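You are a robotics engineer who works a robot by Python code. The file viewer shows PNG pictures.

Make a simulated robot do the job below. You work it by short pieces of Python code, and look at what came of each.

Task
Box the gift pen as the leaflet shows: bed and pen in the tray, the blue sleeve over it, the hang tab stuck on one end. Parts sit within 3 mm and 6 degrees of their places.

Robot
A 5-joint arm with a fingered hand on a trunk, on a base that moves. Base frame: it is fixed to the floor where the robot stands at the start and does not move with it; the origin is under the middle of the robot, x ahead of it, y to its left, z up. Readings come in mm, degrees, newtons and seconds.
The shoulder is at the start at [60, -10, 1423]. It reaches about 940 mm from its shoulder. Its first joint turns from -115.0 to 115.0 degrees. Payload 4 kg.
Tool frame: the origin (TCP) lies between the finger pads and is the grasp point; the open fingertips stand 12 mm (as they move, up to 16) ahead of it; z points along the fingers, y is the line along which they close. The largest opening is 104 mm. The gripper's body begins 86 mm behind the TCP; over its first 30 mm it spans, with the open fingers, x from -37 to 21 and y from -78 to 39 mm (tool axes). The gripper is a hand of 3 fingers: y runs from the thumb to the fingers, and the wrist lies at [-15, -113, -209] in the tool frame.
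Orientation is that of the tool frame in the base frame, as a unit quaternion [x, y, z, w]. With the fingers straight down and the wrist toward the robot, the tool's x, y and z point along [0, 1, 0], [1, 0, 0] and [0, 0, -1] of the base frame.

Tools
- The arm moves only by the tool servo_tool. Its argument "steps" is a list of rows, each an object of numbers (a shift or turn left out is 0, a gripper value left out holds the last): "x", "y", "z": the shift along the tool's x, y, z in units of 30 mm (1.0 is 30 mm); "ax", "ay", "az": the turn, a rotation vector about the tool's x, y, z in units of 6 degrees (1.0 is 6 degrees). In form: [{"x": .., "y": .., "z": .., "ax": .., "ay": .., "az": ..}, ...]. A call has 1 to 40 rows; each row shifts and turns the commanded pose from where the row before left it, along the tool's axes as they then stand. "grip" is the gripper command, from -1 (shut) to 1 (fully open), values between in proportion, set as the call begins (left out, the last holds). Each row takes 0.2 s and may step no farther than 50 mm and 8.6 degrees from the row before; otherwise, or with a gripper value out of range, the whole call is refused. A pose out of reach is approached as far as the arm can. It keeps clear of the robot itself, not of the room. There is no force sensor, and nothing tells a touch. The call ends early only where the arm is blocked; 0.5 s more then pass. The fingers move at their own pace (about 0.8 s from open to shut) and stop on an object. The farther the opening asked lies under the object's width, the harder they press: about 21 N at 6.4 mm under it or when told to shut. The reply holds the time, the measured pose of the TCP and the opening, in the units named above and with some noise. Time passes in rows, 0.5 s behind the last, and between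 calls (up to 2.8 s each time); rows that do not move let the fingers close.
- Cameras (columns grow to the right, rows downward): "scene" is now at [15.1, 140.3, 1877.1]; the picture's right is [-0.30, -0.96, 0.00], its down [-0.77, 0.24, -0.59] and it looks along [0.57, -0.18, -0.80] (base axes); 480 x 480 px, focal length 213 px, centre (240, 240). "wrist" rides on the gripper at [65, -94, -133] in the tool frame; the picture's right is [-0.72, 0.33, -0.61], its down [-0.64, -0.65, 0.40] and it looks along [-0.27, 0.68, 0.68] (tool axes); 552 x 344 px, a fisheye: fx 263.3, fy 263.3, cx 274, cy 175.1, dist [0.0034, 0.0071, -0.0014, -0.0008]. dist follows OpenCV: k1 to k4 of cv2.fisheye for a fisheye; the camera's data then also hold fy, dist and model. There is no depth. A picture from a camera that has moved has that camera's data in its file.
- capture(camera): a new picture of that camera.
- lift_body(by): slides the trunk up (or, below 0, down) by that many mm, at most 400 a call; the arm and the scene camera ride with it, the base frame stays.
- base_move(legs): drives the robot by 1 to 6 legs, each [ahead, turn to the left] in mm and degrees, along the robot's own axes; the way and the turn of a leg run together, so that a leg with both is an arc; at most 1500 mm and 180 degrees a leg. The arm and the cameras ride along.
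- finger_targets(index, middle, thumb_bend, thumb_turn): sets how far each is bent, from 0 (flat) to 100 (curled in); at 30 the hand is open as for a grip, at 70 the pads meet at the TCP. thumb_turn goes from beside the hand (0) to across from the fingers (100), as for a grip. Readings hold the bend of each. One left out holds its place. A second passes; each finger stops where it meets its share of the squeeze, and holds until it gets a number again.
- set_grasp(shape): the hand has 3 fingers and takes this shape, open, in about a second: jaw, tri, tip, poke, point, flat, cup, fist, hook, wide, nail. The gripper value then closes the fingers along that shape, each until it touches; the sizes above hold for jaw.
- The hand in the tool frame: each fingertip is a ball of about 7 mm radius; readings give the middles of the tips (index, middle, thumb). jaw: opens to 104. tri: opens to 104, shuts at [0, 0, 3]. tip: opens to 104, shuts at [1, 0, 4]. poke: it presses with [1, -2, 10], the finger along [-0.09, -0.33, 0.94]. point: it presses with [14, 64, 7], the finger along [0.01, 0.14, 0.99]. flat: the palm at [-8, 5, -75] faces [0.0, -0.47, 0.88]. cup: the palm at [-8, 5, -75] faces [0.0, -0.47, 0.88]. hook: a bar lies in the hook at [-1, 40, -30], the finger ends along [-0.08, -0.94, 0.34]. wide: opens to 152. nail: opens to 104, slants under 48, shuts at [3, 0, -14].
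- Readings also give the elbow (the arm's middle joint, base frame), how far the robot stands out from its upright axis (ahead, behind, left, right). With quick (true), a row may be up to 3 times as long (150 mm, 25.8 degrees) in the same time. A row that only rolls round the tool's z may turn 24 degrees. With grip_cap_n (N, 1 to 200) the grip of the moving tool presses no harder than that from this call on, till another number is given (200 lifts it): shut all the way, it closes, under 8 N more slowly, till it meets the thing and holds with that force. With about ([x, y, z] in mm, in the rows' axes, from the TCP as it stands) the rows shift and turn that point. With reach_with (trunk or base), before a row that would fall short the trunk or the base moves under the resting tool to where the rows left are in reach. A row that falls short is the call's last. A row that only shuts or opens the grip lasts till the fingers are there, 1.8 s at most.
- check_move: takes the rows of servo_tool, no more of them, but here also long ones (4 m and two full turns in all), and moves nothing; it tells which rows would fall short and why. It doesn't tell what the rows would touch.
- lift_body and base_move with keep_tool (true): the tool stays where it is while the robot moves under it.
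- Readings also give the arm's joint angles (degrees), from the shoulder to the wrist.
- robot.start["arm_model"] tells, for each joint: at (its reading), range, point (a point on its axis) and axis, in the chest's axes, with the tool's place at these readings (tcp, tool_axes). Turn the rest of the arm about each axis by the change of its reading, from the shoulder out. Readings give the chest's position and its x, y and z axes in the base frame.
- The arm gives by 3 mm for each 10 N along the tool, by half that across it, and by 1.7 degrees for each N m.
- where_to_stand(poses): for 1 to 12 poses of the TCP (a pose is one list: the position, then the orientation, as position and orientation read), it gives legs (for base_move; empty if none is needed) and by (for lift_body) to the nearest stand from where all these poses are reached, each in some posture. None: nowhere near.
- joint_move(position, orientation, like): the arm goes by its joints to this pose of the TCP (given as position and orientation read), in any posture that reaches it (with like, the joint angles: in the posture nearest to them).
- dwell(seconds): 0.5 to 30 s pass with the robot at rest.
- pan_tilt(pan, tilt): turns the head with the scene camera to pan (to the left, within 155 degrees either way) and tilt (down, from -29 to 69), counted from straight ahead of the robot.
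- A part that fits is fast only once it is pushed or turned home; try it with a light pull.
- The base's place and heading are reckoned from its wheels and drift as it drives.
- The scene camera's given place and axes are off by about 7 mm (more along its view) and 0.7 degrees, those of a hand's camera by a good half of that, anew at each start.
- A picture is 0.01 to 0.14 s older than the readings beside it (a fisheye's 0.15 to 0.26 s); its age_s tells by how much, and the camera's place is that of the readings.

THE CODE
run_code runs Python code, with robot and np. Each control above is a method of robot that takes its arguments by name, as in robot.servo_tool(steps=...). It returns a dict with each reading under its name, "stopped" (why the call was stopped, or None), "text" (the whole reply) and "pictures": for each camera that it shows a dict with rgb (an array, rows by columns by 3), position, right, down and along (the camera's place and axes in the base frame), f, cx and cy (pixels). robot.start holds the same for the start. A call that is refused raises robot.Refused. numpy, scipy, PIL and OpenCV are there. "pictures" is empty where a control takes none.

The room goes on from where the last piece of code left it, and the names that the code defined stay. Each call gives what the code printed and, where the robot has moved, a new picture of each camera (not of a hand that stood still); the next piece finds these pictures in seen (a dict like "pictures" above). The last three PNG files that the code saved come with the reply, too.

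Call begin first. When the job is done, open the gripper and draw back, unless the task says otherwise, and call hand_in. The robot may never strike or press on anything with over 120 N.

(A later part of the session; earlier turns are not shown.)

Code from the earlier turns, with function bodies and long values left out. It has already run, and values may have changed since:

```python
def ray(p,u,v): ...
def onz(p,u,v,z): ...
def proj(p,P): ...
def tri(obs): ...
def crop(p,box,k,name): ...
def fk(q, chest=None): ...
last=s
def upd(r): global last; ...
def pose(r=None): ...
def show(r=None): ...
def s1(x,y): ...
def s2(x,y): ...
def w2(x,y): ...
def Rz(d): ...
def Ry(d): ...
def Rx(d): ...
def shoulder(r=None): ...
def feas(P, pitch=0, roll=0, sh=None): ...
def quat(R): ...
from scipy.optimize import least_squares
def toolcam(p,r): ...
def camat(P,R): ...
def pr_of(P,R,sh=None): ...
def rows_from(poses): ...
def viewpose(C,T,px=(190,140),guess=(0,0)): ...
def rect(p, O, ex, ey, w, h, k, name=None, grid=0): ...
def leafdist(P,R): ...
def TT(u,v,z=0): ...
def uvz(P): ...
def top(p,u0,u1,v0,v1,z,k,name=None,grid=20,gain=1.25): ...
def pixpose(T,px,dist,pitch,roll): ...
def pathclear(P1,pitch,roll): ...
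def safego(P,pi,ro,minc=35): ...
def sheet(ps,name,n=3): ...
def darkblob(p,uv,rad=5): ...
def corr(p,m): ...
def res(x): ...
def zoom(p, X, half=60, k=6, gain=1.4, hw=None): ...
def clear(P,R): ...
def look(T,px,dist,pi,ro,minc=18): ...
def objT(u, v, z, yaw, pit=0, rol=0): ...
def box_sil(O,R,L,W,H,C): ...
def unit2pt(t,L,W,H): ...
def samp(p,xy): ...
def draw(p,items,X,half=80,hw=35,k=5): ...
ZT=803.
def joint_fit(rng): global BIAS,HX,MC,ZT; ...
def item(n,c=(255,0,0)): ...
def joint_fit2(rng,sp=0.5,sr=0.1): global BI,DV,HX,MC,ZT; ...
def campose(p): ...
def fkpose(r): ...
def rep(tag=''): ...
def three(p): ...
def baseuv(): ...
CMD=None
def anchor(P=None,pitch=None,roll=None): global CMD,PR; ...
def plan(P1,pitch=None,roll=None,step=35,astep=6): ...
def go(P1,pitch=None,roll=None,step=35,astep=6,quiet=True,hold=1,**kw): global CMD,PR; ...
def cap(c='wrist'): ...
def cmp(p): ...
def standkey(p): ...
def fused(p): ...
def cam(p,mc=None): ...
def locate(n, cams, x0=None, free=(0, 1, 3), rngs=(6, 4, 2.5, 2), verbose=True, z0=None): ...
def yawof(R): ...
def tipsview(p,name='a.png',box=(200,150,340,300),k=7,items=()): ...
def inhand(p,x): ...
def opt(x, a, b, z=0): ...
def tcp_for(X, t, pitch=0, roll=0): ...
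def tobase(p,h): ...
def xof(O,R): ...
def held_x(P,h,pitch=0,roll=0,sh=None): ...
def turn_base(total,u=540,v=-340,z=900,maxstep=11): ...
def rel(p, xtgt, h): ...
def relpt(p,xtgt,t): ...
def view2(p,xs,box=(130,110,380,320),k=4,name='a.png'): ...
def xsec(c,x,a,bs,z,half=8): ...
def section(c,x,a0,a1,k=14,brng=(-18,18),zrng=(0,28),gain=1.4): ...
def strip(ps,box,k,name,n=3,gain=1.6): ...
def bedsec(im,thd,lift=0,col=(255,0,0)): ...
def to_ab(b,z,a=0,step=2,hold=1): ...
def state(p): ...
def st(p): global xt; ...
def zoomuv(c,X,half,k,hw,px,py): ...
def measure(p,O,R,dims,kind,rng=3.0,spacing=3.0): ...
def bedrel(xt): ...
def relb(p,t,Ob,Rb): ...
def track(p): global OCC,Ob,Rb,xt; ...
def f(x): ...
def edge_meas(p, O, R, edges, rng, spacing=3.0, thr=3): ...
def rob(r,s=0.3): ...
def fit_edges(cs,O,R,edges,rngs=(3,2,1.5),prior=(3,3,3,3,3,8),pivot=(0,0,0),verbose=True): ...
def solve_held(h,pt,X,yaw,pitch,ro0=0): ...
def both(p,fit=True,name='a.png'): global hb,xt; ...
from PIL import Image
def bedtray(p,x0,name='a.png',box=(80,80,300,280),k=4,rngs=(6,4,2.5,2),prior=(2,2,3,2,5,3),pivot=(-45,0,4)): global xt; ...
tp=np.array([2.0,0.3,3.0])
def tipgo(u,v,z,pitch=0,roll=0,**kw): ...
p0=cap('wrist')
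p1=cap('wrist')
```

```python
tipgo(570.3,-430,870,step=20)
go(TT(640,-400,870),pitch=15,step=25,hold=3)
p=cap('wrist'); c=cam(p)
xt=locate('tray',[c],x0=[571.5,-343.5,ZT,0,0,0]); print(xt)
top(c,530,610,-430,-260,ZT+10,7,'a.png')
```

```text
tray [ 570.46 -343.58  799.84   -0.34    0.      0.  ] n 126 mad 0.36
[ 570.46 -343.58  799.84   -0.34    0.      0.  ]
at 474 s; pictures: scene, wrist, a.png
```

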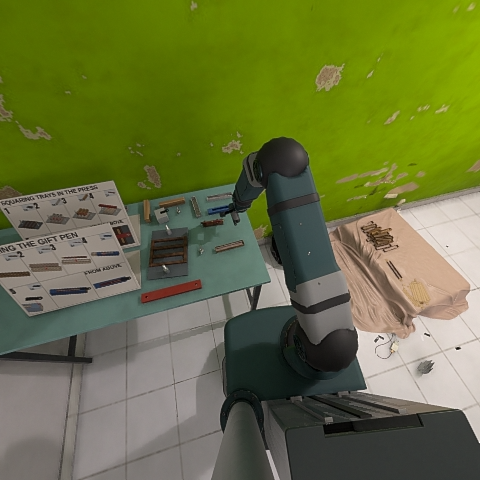

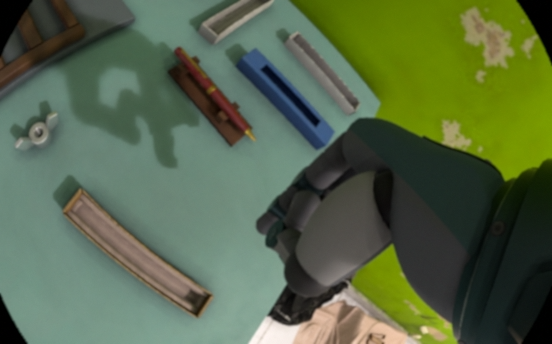

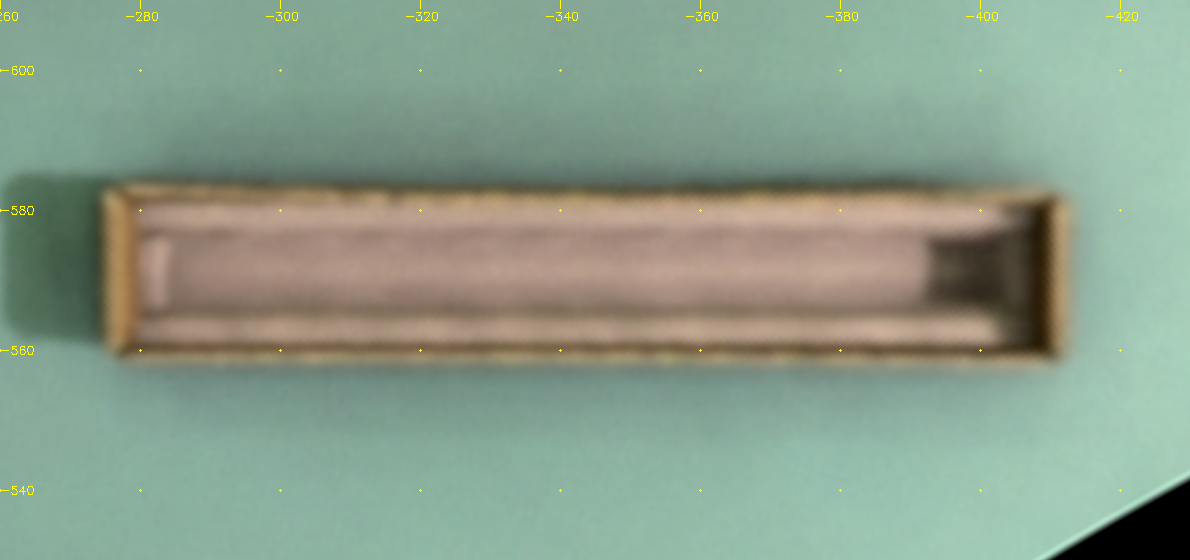

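```python
PV=[]
for (u,v,z,pi,ro) in [(745,-365,850,25,0),(700,-365,850,0,0),(760,-330,850,30,0),(745,-400,850,25,0)]:
    if safego(TT(u,v,z),pi,ro,minc=5):
        p=cap('wrist'); PV.append(p); print(uvz(cam(p)['position']))
ims=[top(cam(p),690,760,-385,-230,823,7) for p in PV]
Image.fromarray(np.vstack(ims[:2])).save('a.png')
Image.fromarray(np.vstack(ims[2:])).save('b.png')
```

```text
skip, clearance -18.955883145252642
[ 600.71 -300.78  984.14]
skip, clearance -23.660254037844425
skip, clearance -18.955883145252642
Traceback (most recent call last):
  File "code111", line 7, in <module>
    Image.fromarray(np.vstack(ims[2:])).save('b.png')
                    ~~~~~~~~~^^^^^^^^^
ValueError: need at least one array to concatenate
at 476 s; pictures: scene, wrist, a.png
```

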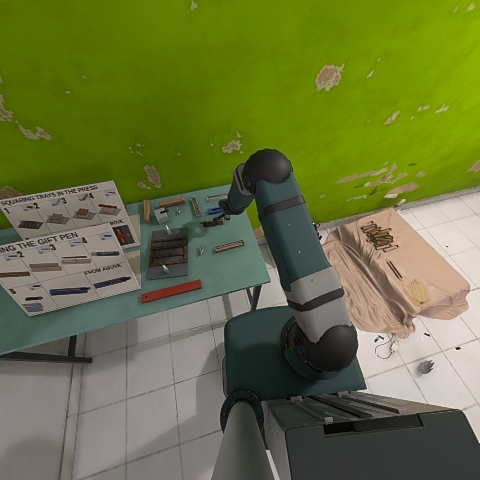

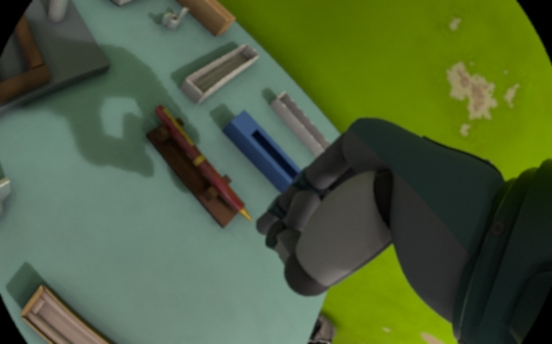

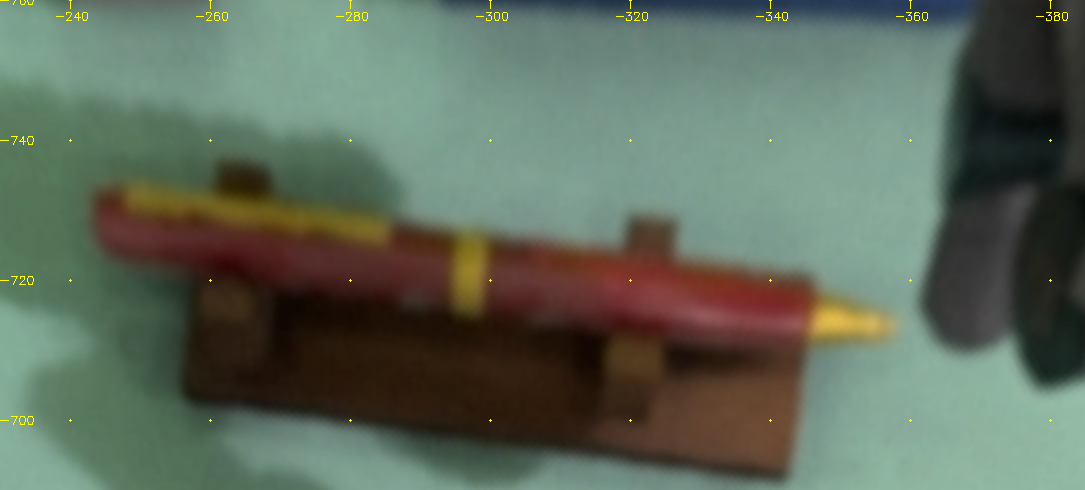

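```python
go(TT(700,-365,890),step=20)
for (u,v,z,pi,ro) in [(750,-365,882,30,0),(745,-400,880,25,0),(745,-330,882,30,0)]:
    if safego(TT(u,v,z),pi,ro,minc=3):
        p=cap('wrist'); PV.append(p); print(uvz(cam(p)['position']))
ims=[top(cam(p),690,760,-385,-230,823,7) for p in PV]
Image.fromarray(np.vstack(ims[1:])).save('b.png')
```

```text
[ 730.28 -294.92 1044.87]
[ 714.15 -328.83 1040.28]
[ 720.92 -259.73 1043.11]
at 482 s; pictures: scene, wrist, b.png
```

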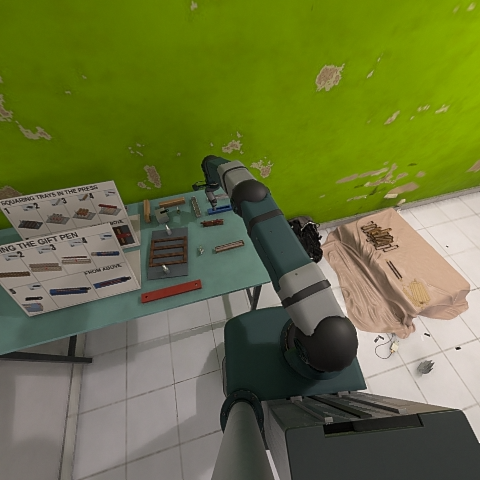

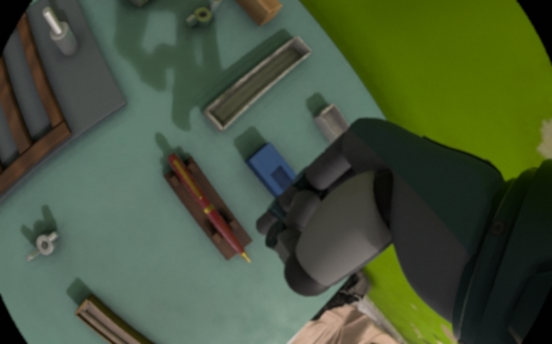

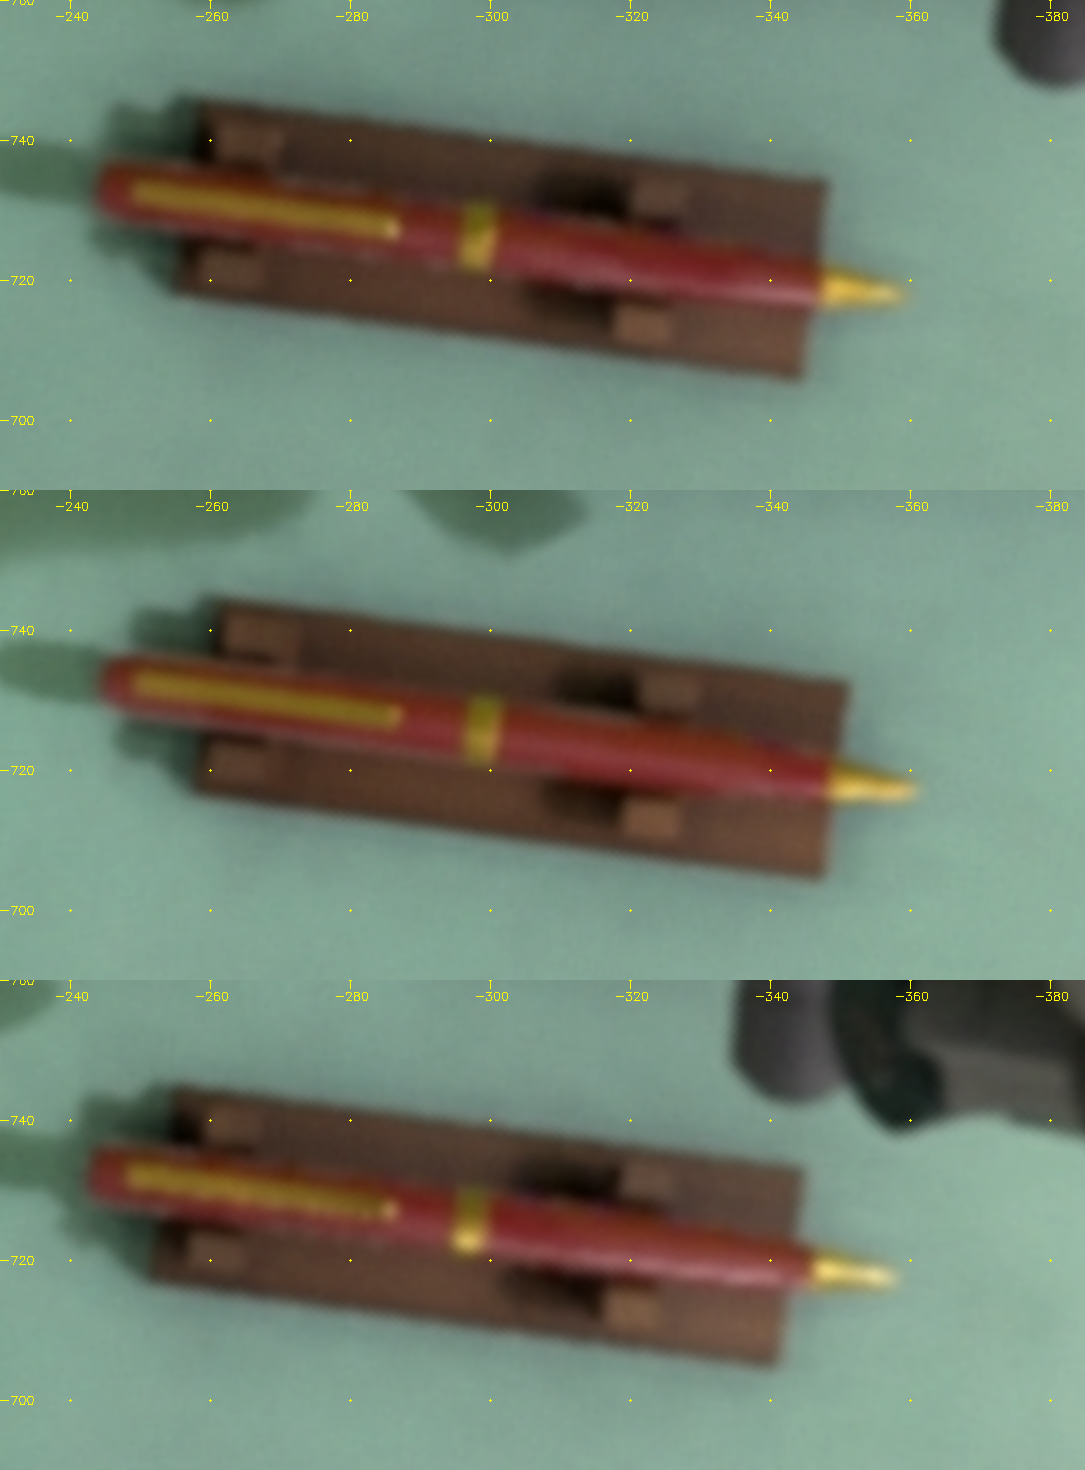

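```python
def goldpts(c,u0,v0,z,yaw,k=8,name=None,parts=(('clip',10,52),('band',-6,6),('tip',-66,-44))):
    # a-coordinate along pen from band centre (left +)
    O,R=objT(u0,v0,z,*yaw) if hasattr(yaw,'__len__') else objT(u0,v0,z,yaw,0,0)
    out={}
    for n,a0,a1 in parts:
        A,B=np.meshgrid(np.arange(a0,a1,1/4),np.arange(-11,11,1/4))
        X=O+np.stack([A,B,0*A],-1)@R.T
        im=samp(c,proj(c,X)).astype(float)
        y=(im[...,1]-im[...,2])/(im.sum(-1)+30)
        w=np.clip((y-0.07)/0.05,0,1)*(im[...,0]>im[...,1])
        if w.sum()>20: out[n]=(X*w[...,None]).sum((0,1))/w.sum()
    return out
def tri_pts(cs,Xs):
    A=np.zeros((3,3)); b=np.zeros(3)
    for c,X in zip(cs,Xs):
        d=X-c['position']; d/=np.linalg.norm(d); M=np.eye(3)-np.outer(d,d); A+=M; b+=M@c['position']
    return np.linalg.solve(A,b)
cs=[cam(p) for p in PV]; G=[goldpts(c,726,-298,818,-7.5) for c in cs]
for n in ('clip','band','tip'):
    print(n,[uvz(g[n])[:2] for g in G],'->',uvz(tri_pts(cs,[g[n] for g in G])))
go(TT(600,-400,930),pitch=0,step=30)
r=upd(robot.pan_tilt(pan=150,tilt=60)); Image.fromarray(r['pictures']['scene']['rgb']).save('a.png') if 'scene' in r['pictures'] else None
r=upd(robot.pan_tilt(pan=10,tilt=58))
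```

```text
clip [array([ 730.39, -267.46]), array([ 731.22, -266.46]), array([ 730.94, -266.76]), array([ 730.94, -265.58])] -> [ 731.17 -266.37  816.65]
band [array([ 722.47, -296.83]), array([ 726.48, -298.51]), array([ 726.12, -298.23]), array([ 725.59, -298.06])] -> [ 726.04 -297.93  813.73]
tip [array([ 717.35, -351.44]), array([ 718.62, -352.57]), array([ 718.12, -353.38]), array([ 718.32, -351.55])] -> [ 718.43 -352.77  816.03]
at 490 s; pictures: scene, wrist
```

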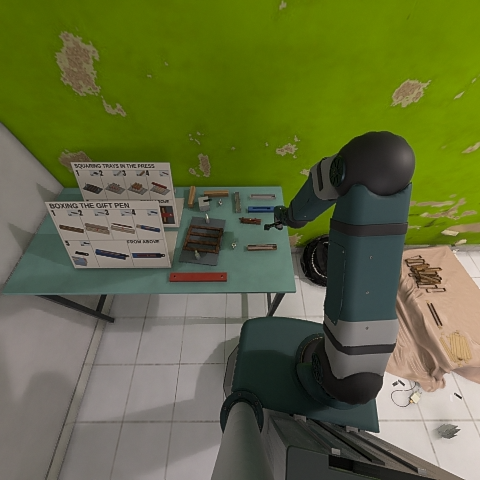

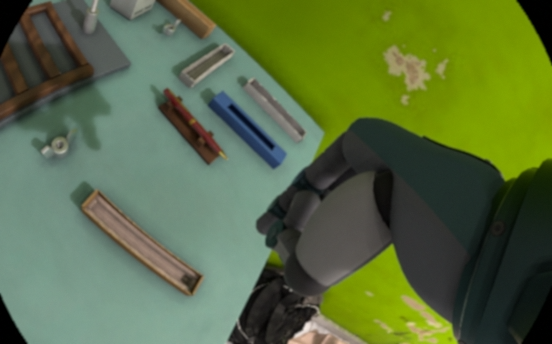

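```python
upd(robot.pan_tilt(pan=150,tilt=55)); s=cap('scene'); Image.fromarray(s['rgb']).resize((800,800)).save('a.png')
upd(robot.pan_tilt(pan=10,tilt=58))
print(baseuv(),uvz(shoulder()))
```

```text
[  34.03 -410.86  -12.3 ] [  93.83 -422.94 1203.  ]
at 495 s; pictures: scene, wrist, a.png
```

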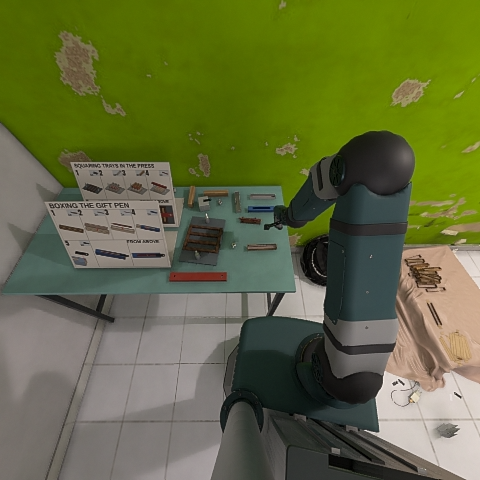

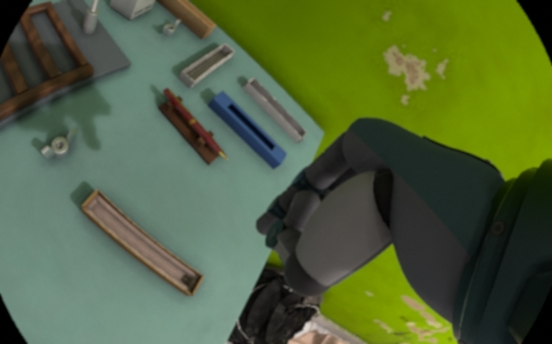

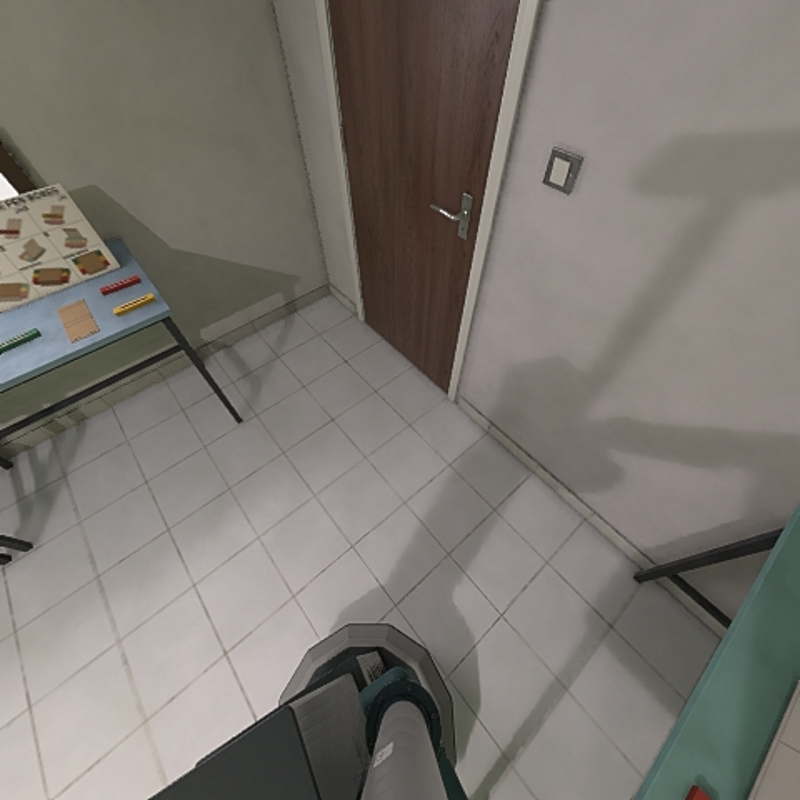

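```python
go(TT(560,-580,960),pitch=0,step=35)
r=upd(robot.base_move(legs=[[-200,0],[0,-32.7],[-160,0],[0,45]])); print(r['stopped'],baseuv())
b=baseuv()
hd=np.degrees(np.arctan2(-253-b[1],30-b[0])); print(hd)
r=upd(robot.base_move(legs=[[0,float(hd-b[2])],[float(30-b[0]),0]] if abs(hd-b[2])>1 else [[float(30-b[0]),0]])); print(r['stopped'],baseuv(),uvz(shoulder()))
anchor(pitch=0,roll=0)
print(uvz(CMD[0]))
```

```text
None [-280.65 -253.89   -1.  ]
0.16458556612968253
None [  27.81 -258.43    0.3 ] [  86.96 -254.58 1203.36]
[ 578.17 -306.79  959.4 ]
at 507 s; pictures: scene, wrist
```

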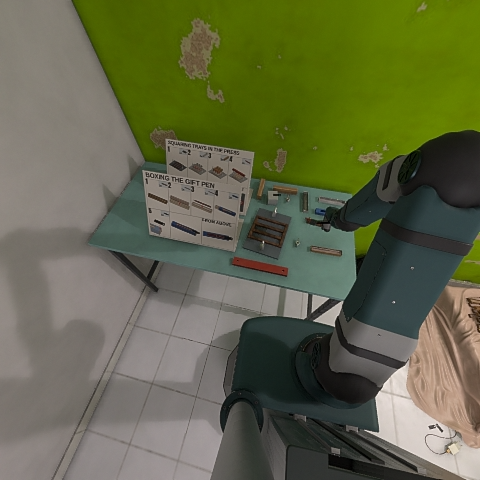

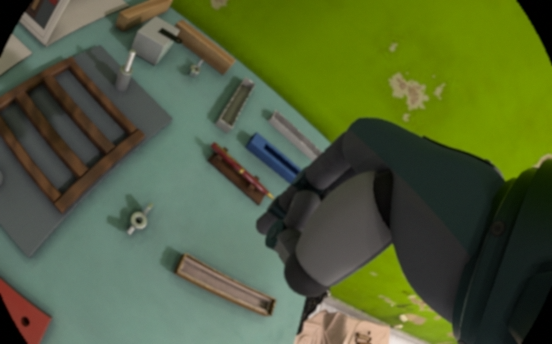

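```python
PV=[]
for (u,v,z,pi,ro) in [(640,-400,880,15,0),(750,-365,884,30,0),(700,-370,860,0,0),(660,-360,860,-15,0)]:
    if safego(TT(u,v,z),pi,ro,minc=3):
        p=cap('wrist'); PV.append(p); print(uvz(cam(p)['position']))
top(cam(PV[0]),530,780,-440,-190,ZT+12,4,'a.png')
ims=[top(cam(p),690,760,-385,-220,816,7) for p in PV[1:]]
Image.fromarray(np.vstack(ims)).save('b.png')
```

```text
[ 604.29 -316.59 1031.97]
[ 745.28 -294.92 1047.67]
[ 620.31 -281.99  991.52]
skip, clearance 1.2586847603429305
at 513 s; pictures: scene, wrist, a.png, b.png
```

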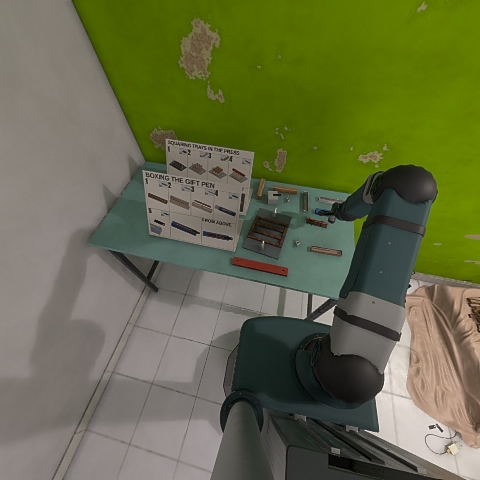

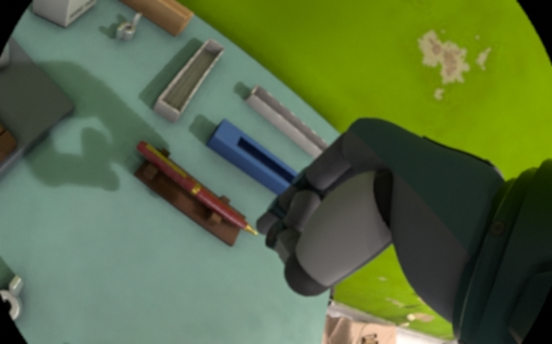

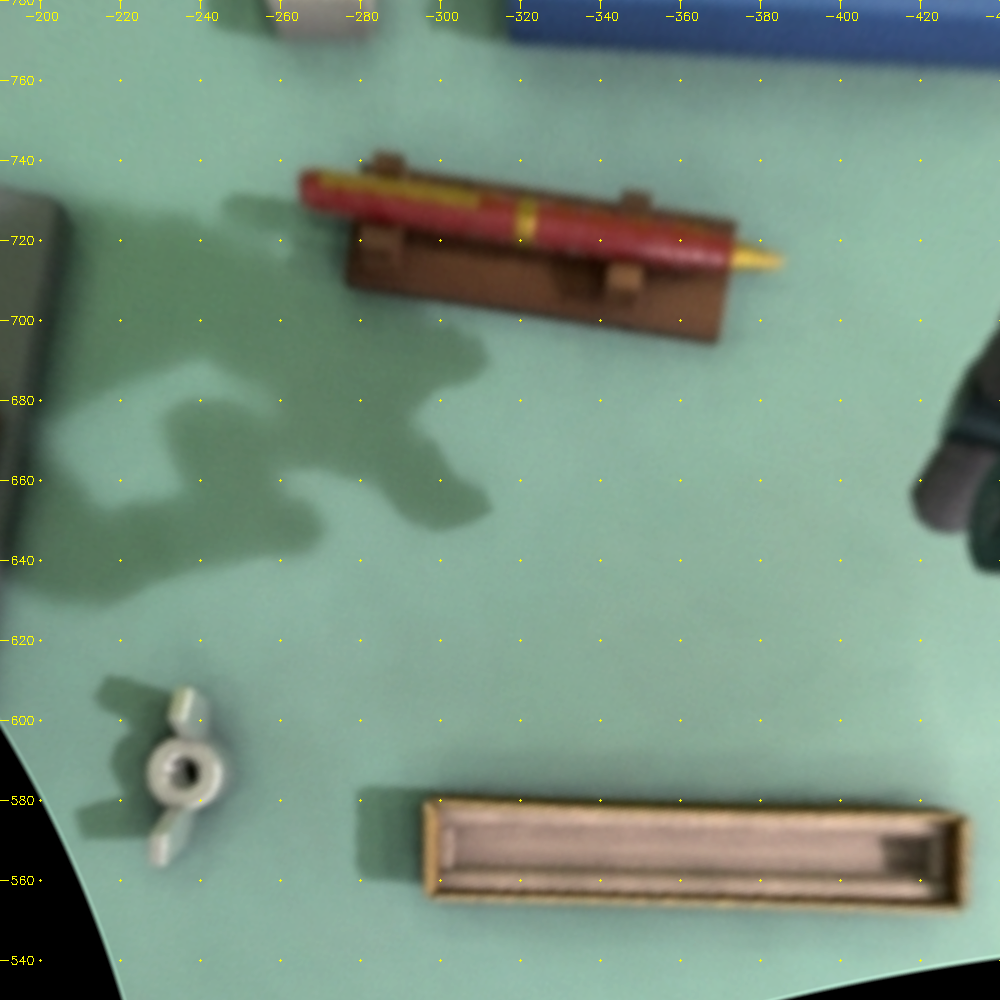

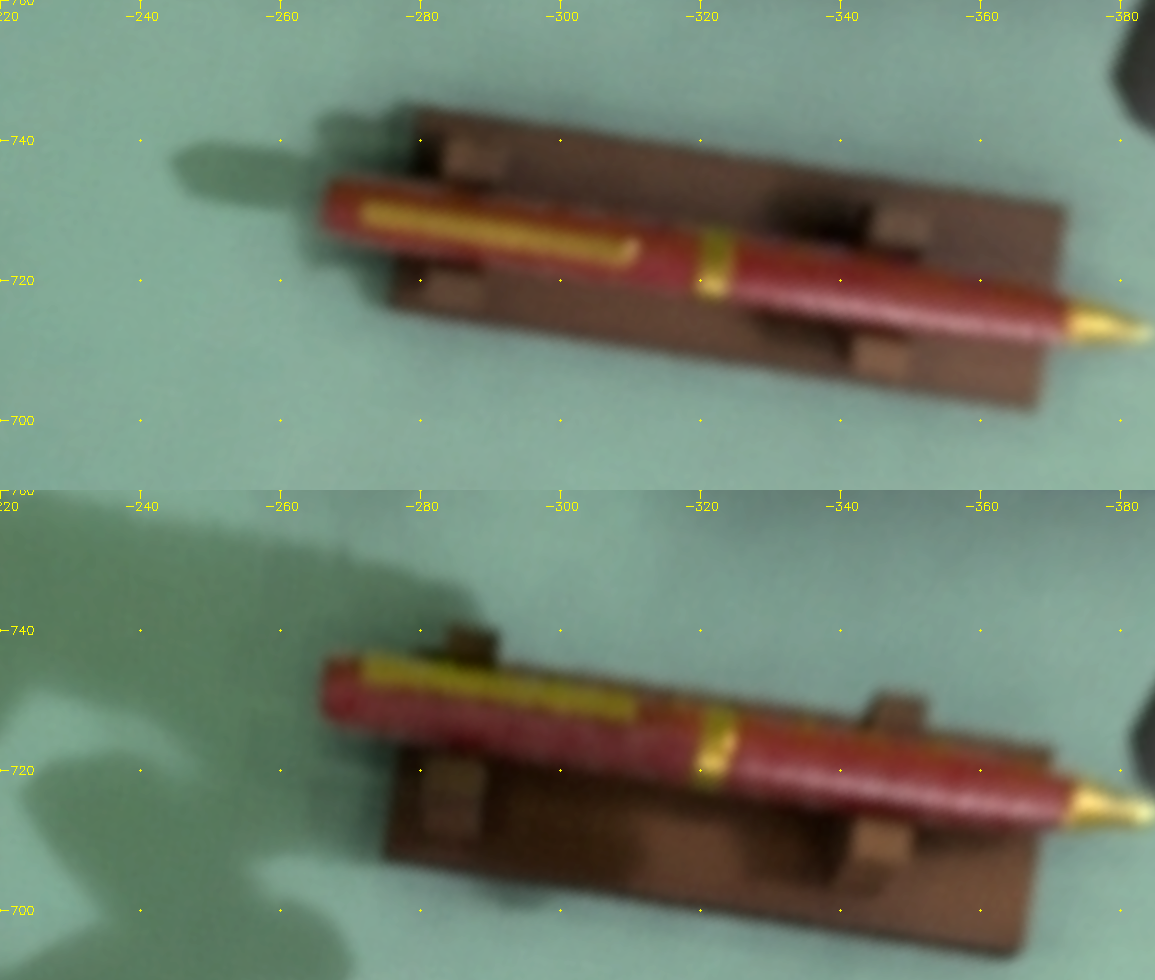

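```python
xt=locate('tray',[cam(PV[0])],x0=[566.8,-364.7,ZT,-1.4,0,0])
# in-hand guess and placing pose
Ppick=TT(723.3,-317,820); Rp=feas(Ppick,0,0); print('hand yaw',yawof(Rp))
Op,Rpen=objT(722.6,-322,816,yawof(Rp)-3,0,0); hp=(Rp.T@(Op-Ppick),Rp.T@Rpen); print(hp)
for ro in (-20,-23,-26,-29):
    o=least_squares(lambda q: held_x(TT(563,-357,828),hp,q[0],ro)[5],[0.]); print(ro,o.x,held_x(TT(563,-357,828),hp,o.x[0],ro))
def nudge(x,a,side,d,w2=11.7,z=809.5,clr=7):
    # side=+1: push on the far wall toward the robot
    A=uvz(opt(x,a,side*(w2+7.5+clr),0)); B=uvz(opt(x,a,side*(w2+7.5-d),0))
    tipgo(A[0],A[1],z+40,step=25); tipgo(A[0],A[1],z,step=12,hold=2); tipgo(B[0],B[1],z,step=2.5,hold=3); tipgo(A[0],A[1],z,step=8); tipgo(A[0],A[1],z+40,step=20)
nudge(xt,54,+1,8.0)
go(TT(610,-425,870),pitch=12,step=30,hold=3)
p=cap('wrist'); c=cam(p)
xt=locate('tray',[c],x0=[xt[0]-2.5,xt[1],ZT,xt[3]+6,0,0])
top(c,520,610,-450,-280,ZT+12,6,'a.png');
```

```text
tray [ 565.21 -363.47  799.84   -1.59    0.      0.  ] n 112 mad 0.48
hand yaw -6.908607860165906
(array([-5.05, -0.09,  4.  ]), array([[ 1.  ,  0.05,  0.  ],
       [ 0.05, -1.  ,  0.  ],
       [ 0.  ,  0.  , -1.  ]]))
-20 [-1.07] [ 563.23 -362.77  825.16    0.6    12.19   -0.  ]
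-23 [-1.53] [ 563.5  -362.85  825.35    3.19   14.11   -0.  ]
-26 [-2.09] [ 563.77 -362.91  825.55    5.77   16.07   -0.  ]
-29 [-2.74] [ 564.04 -362.95  825.76    8.32   18.08   -0.  ]
tray [ 561.44 -364.85  799.84    2.1     0.      0.  ] n 125 mad 0.45
at 521 s; pictures: scene, wrist, a.png
```

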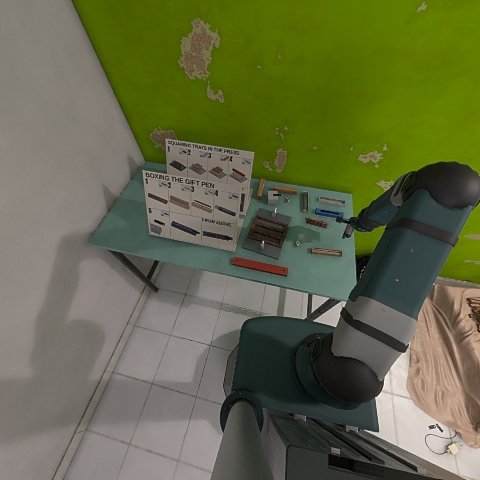

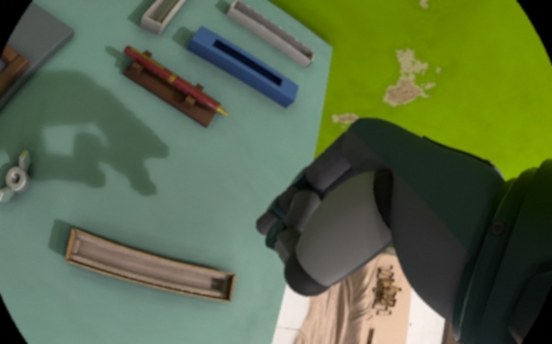

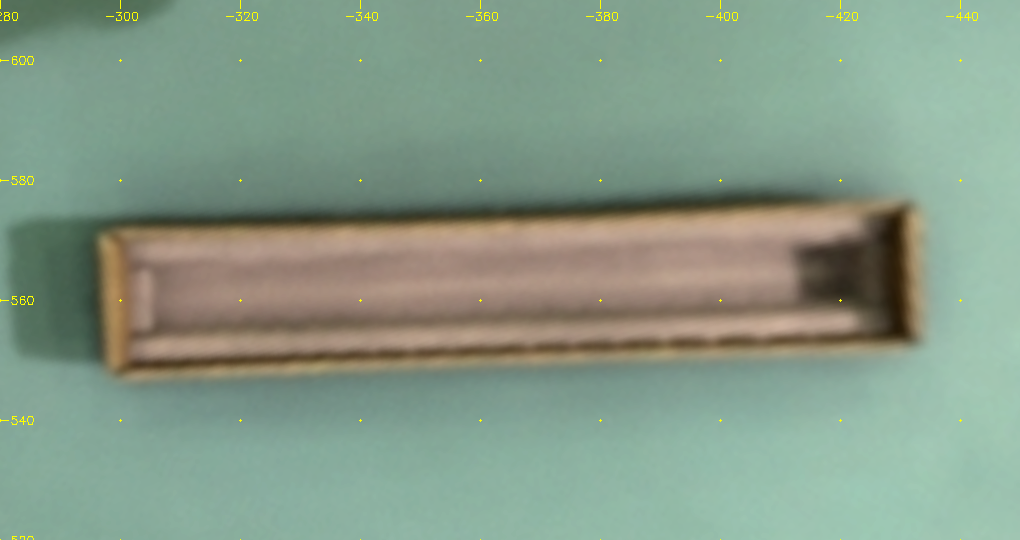

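```python
go(TT(600,-380,870),pitch=0,step=30)
nudge(xt,54,+1,5.0)
go(TT(620,-415,875),pitch=15,step=30,hold=3)
p=cap('wrist'); c=cam(p)
xt=locate('tray',[c],x0=[xt[0]-1.3,xt[1],ZT,xt[3]+2.5,0,0]); ptray=p
go(TT(700,-330,880),pitch=0,step=30)
upd(robot.set_grasp(shape='jaw'))
go(TT(723.3,-318,860),step=20,hold=8,grip=-0.56,grip_cap_n=20)
go(TT(723.3,-318,840),step=10,hold=3)
p=cap('wrist'); c=cam(p); print(last['fingertips'],last['finger_gap'],uvz(fused(p)[0]))
top(c,690,760,-400,-250,816,7,'a.png')
tipsview(p,'b.png',box=(170,130,350,310),k=5);
```

```text
tray [ 556.87 -363.99  799.84    3.9     0.      0.  ] n 117 mad 0.36
[[6.0, 18.3, 4.0], [-10.9, 19.2, 2.8], [-0.4, -20.5, 3.1]] 23.2 [ 723.92 -317.75  840.44]
at 535 s; pictures: scene, wrist, a.png, b.png
```

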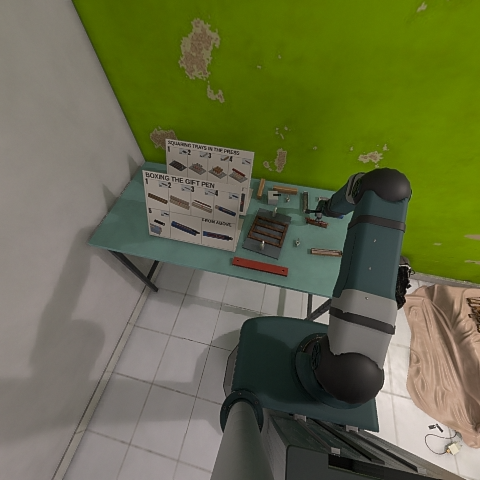

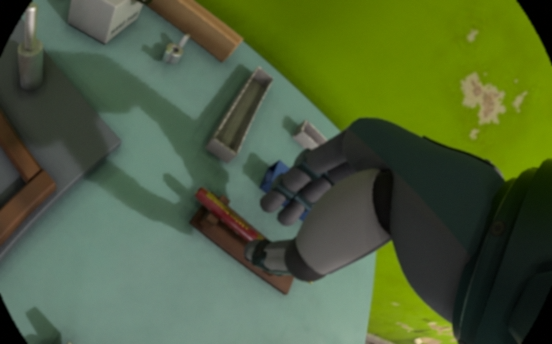

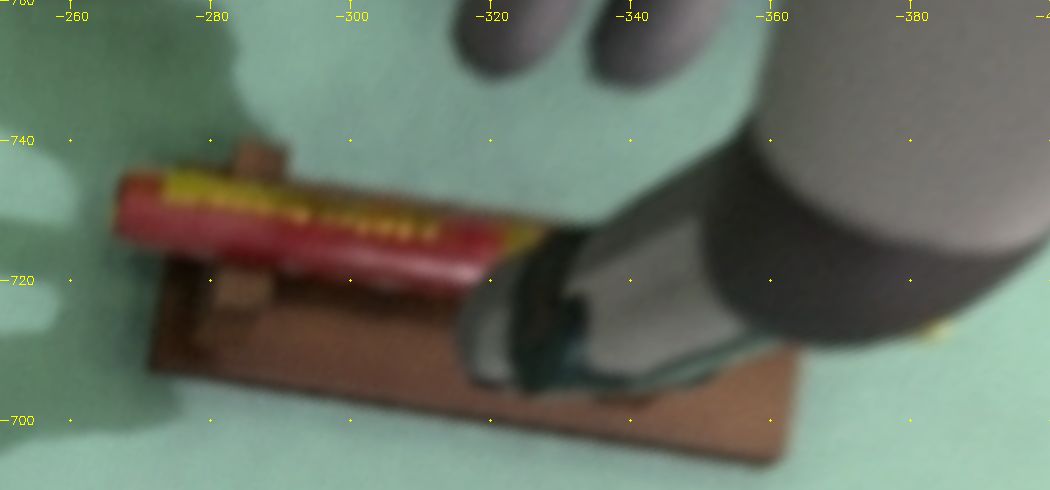

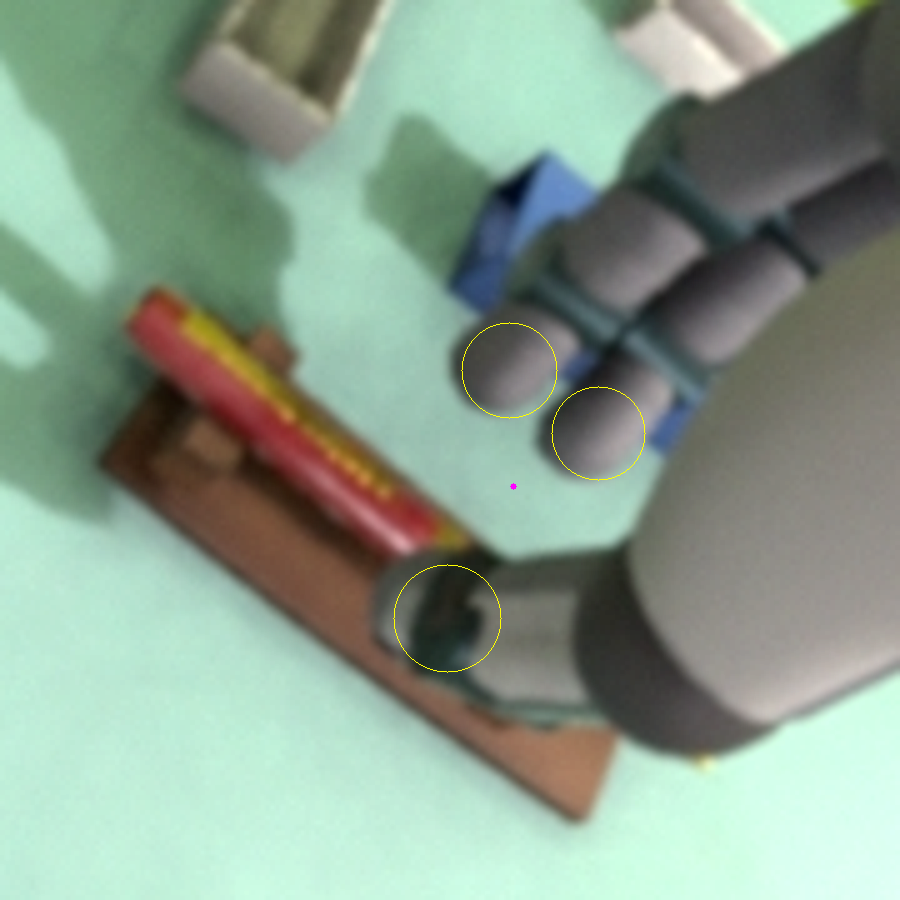

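```python
go(TT(723.0,-318,820.0),step=6,hold=4)
p0=cap('wrist'); print(uvz(fused(p0)[0]))
upd(robot.servo_tool(steps=[{}]*6,grip=-1,grip_cap_n=4))
upd(robot.servo_tool(steps=[{}]*3))
p1=cap('wrist'); print(last['fingertips'],last['finger_gap'],uvz(fused(p1)[0]))
Image.fromarray(np.vstack([top(cam(q),690,760,-400,-250,816,7) for q in (p0,p1)])).save('a.png')
tipsview(p1,'b.png',box=(170,130,350,310),k=5);
```

```text
[ 723.32 -318.01  820.21]
[[5.4, 7.0, 5.5], [-10.2, 7.8, 4.9], [0.9, -13.0, 2.8]] 3.5 [ 722.9  -317.99  820.  ]
at 540 s; pictures: scene, wrist, a.png, b.png
```

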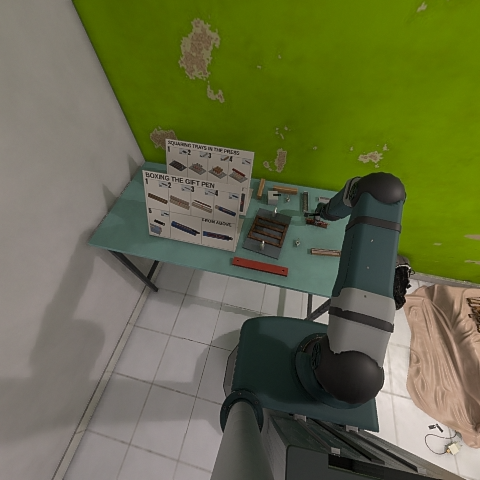

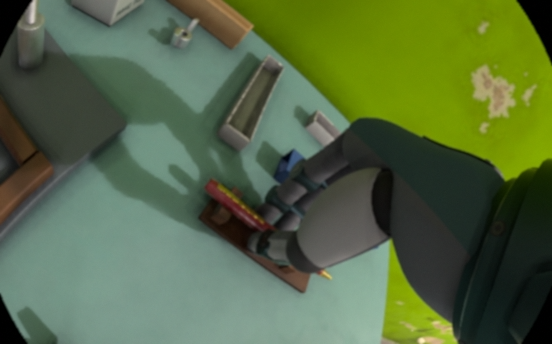

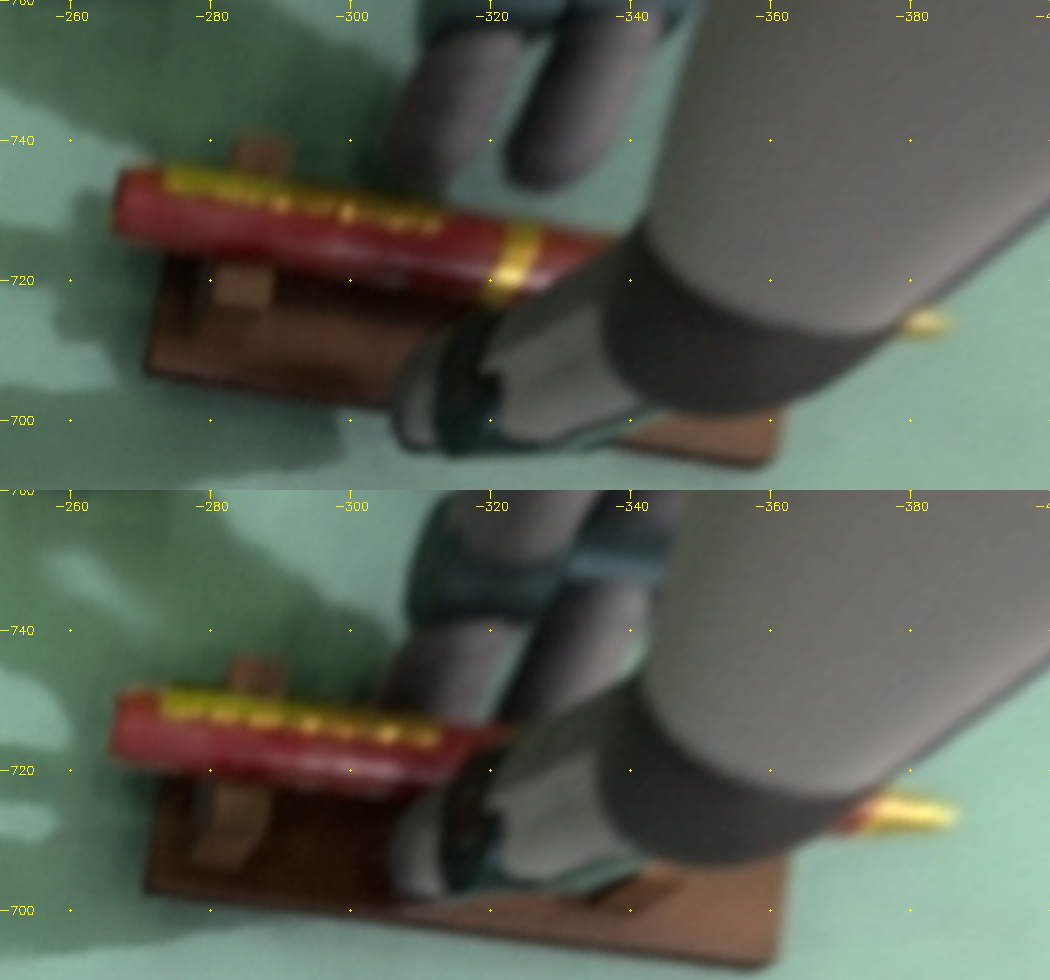

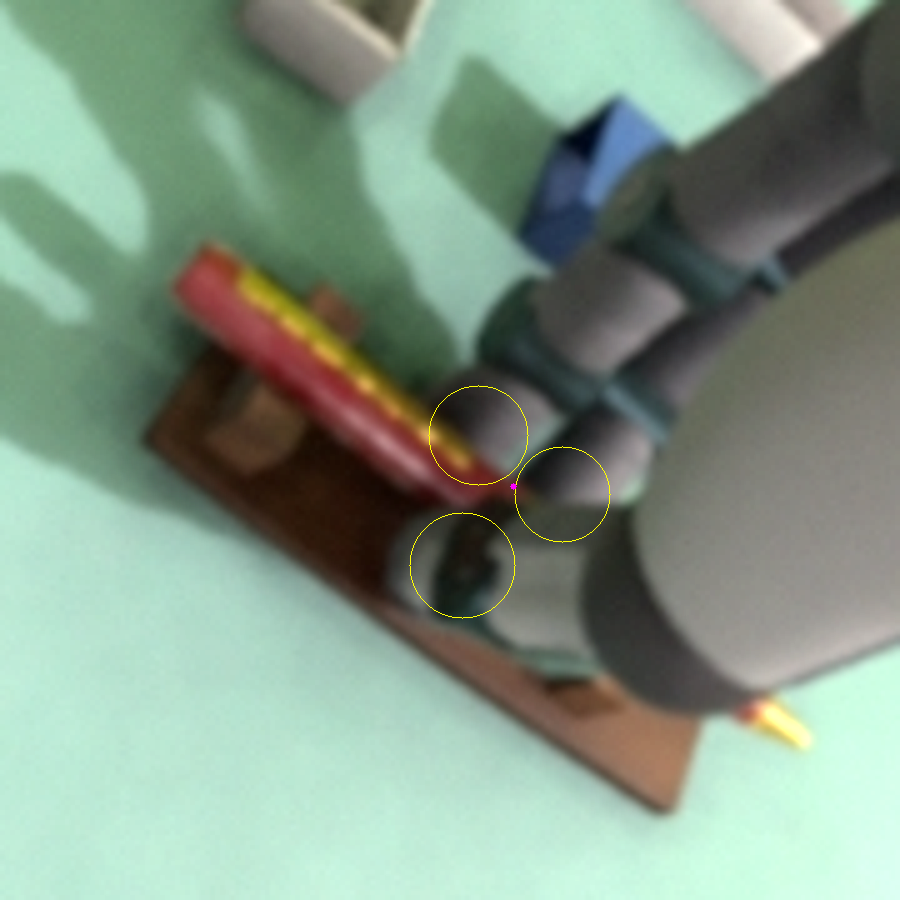

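```python
go(TT(723.0,-318,826.0),step=3,hold=2)
p0=cap('wrist')
go(TT(723.0,-318,848.0),step=8,hold=3)
p1=cap('wrist'); print(last['fingertips'],last['finger_gap'],uvz(fused(p1)[0]))
Image.fromarray(np.vstack([top(cam(q),690,760,-400,-250,z,7) for q,z in ((p0,822),(p1,844))])).save('a.png')
tipsview(p1,'b.png',box=(170,130,350,310),k=5);
```

```text
[[5.4, 7.0, 5.5], [-10.2, 7.8, 4.9], [0.9, -13.0, 2.8]] 3.5 [ 723.51 -316.72  847.62]
at 542 s; pictures: scene, wrist, a.png, b.png
```

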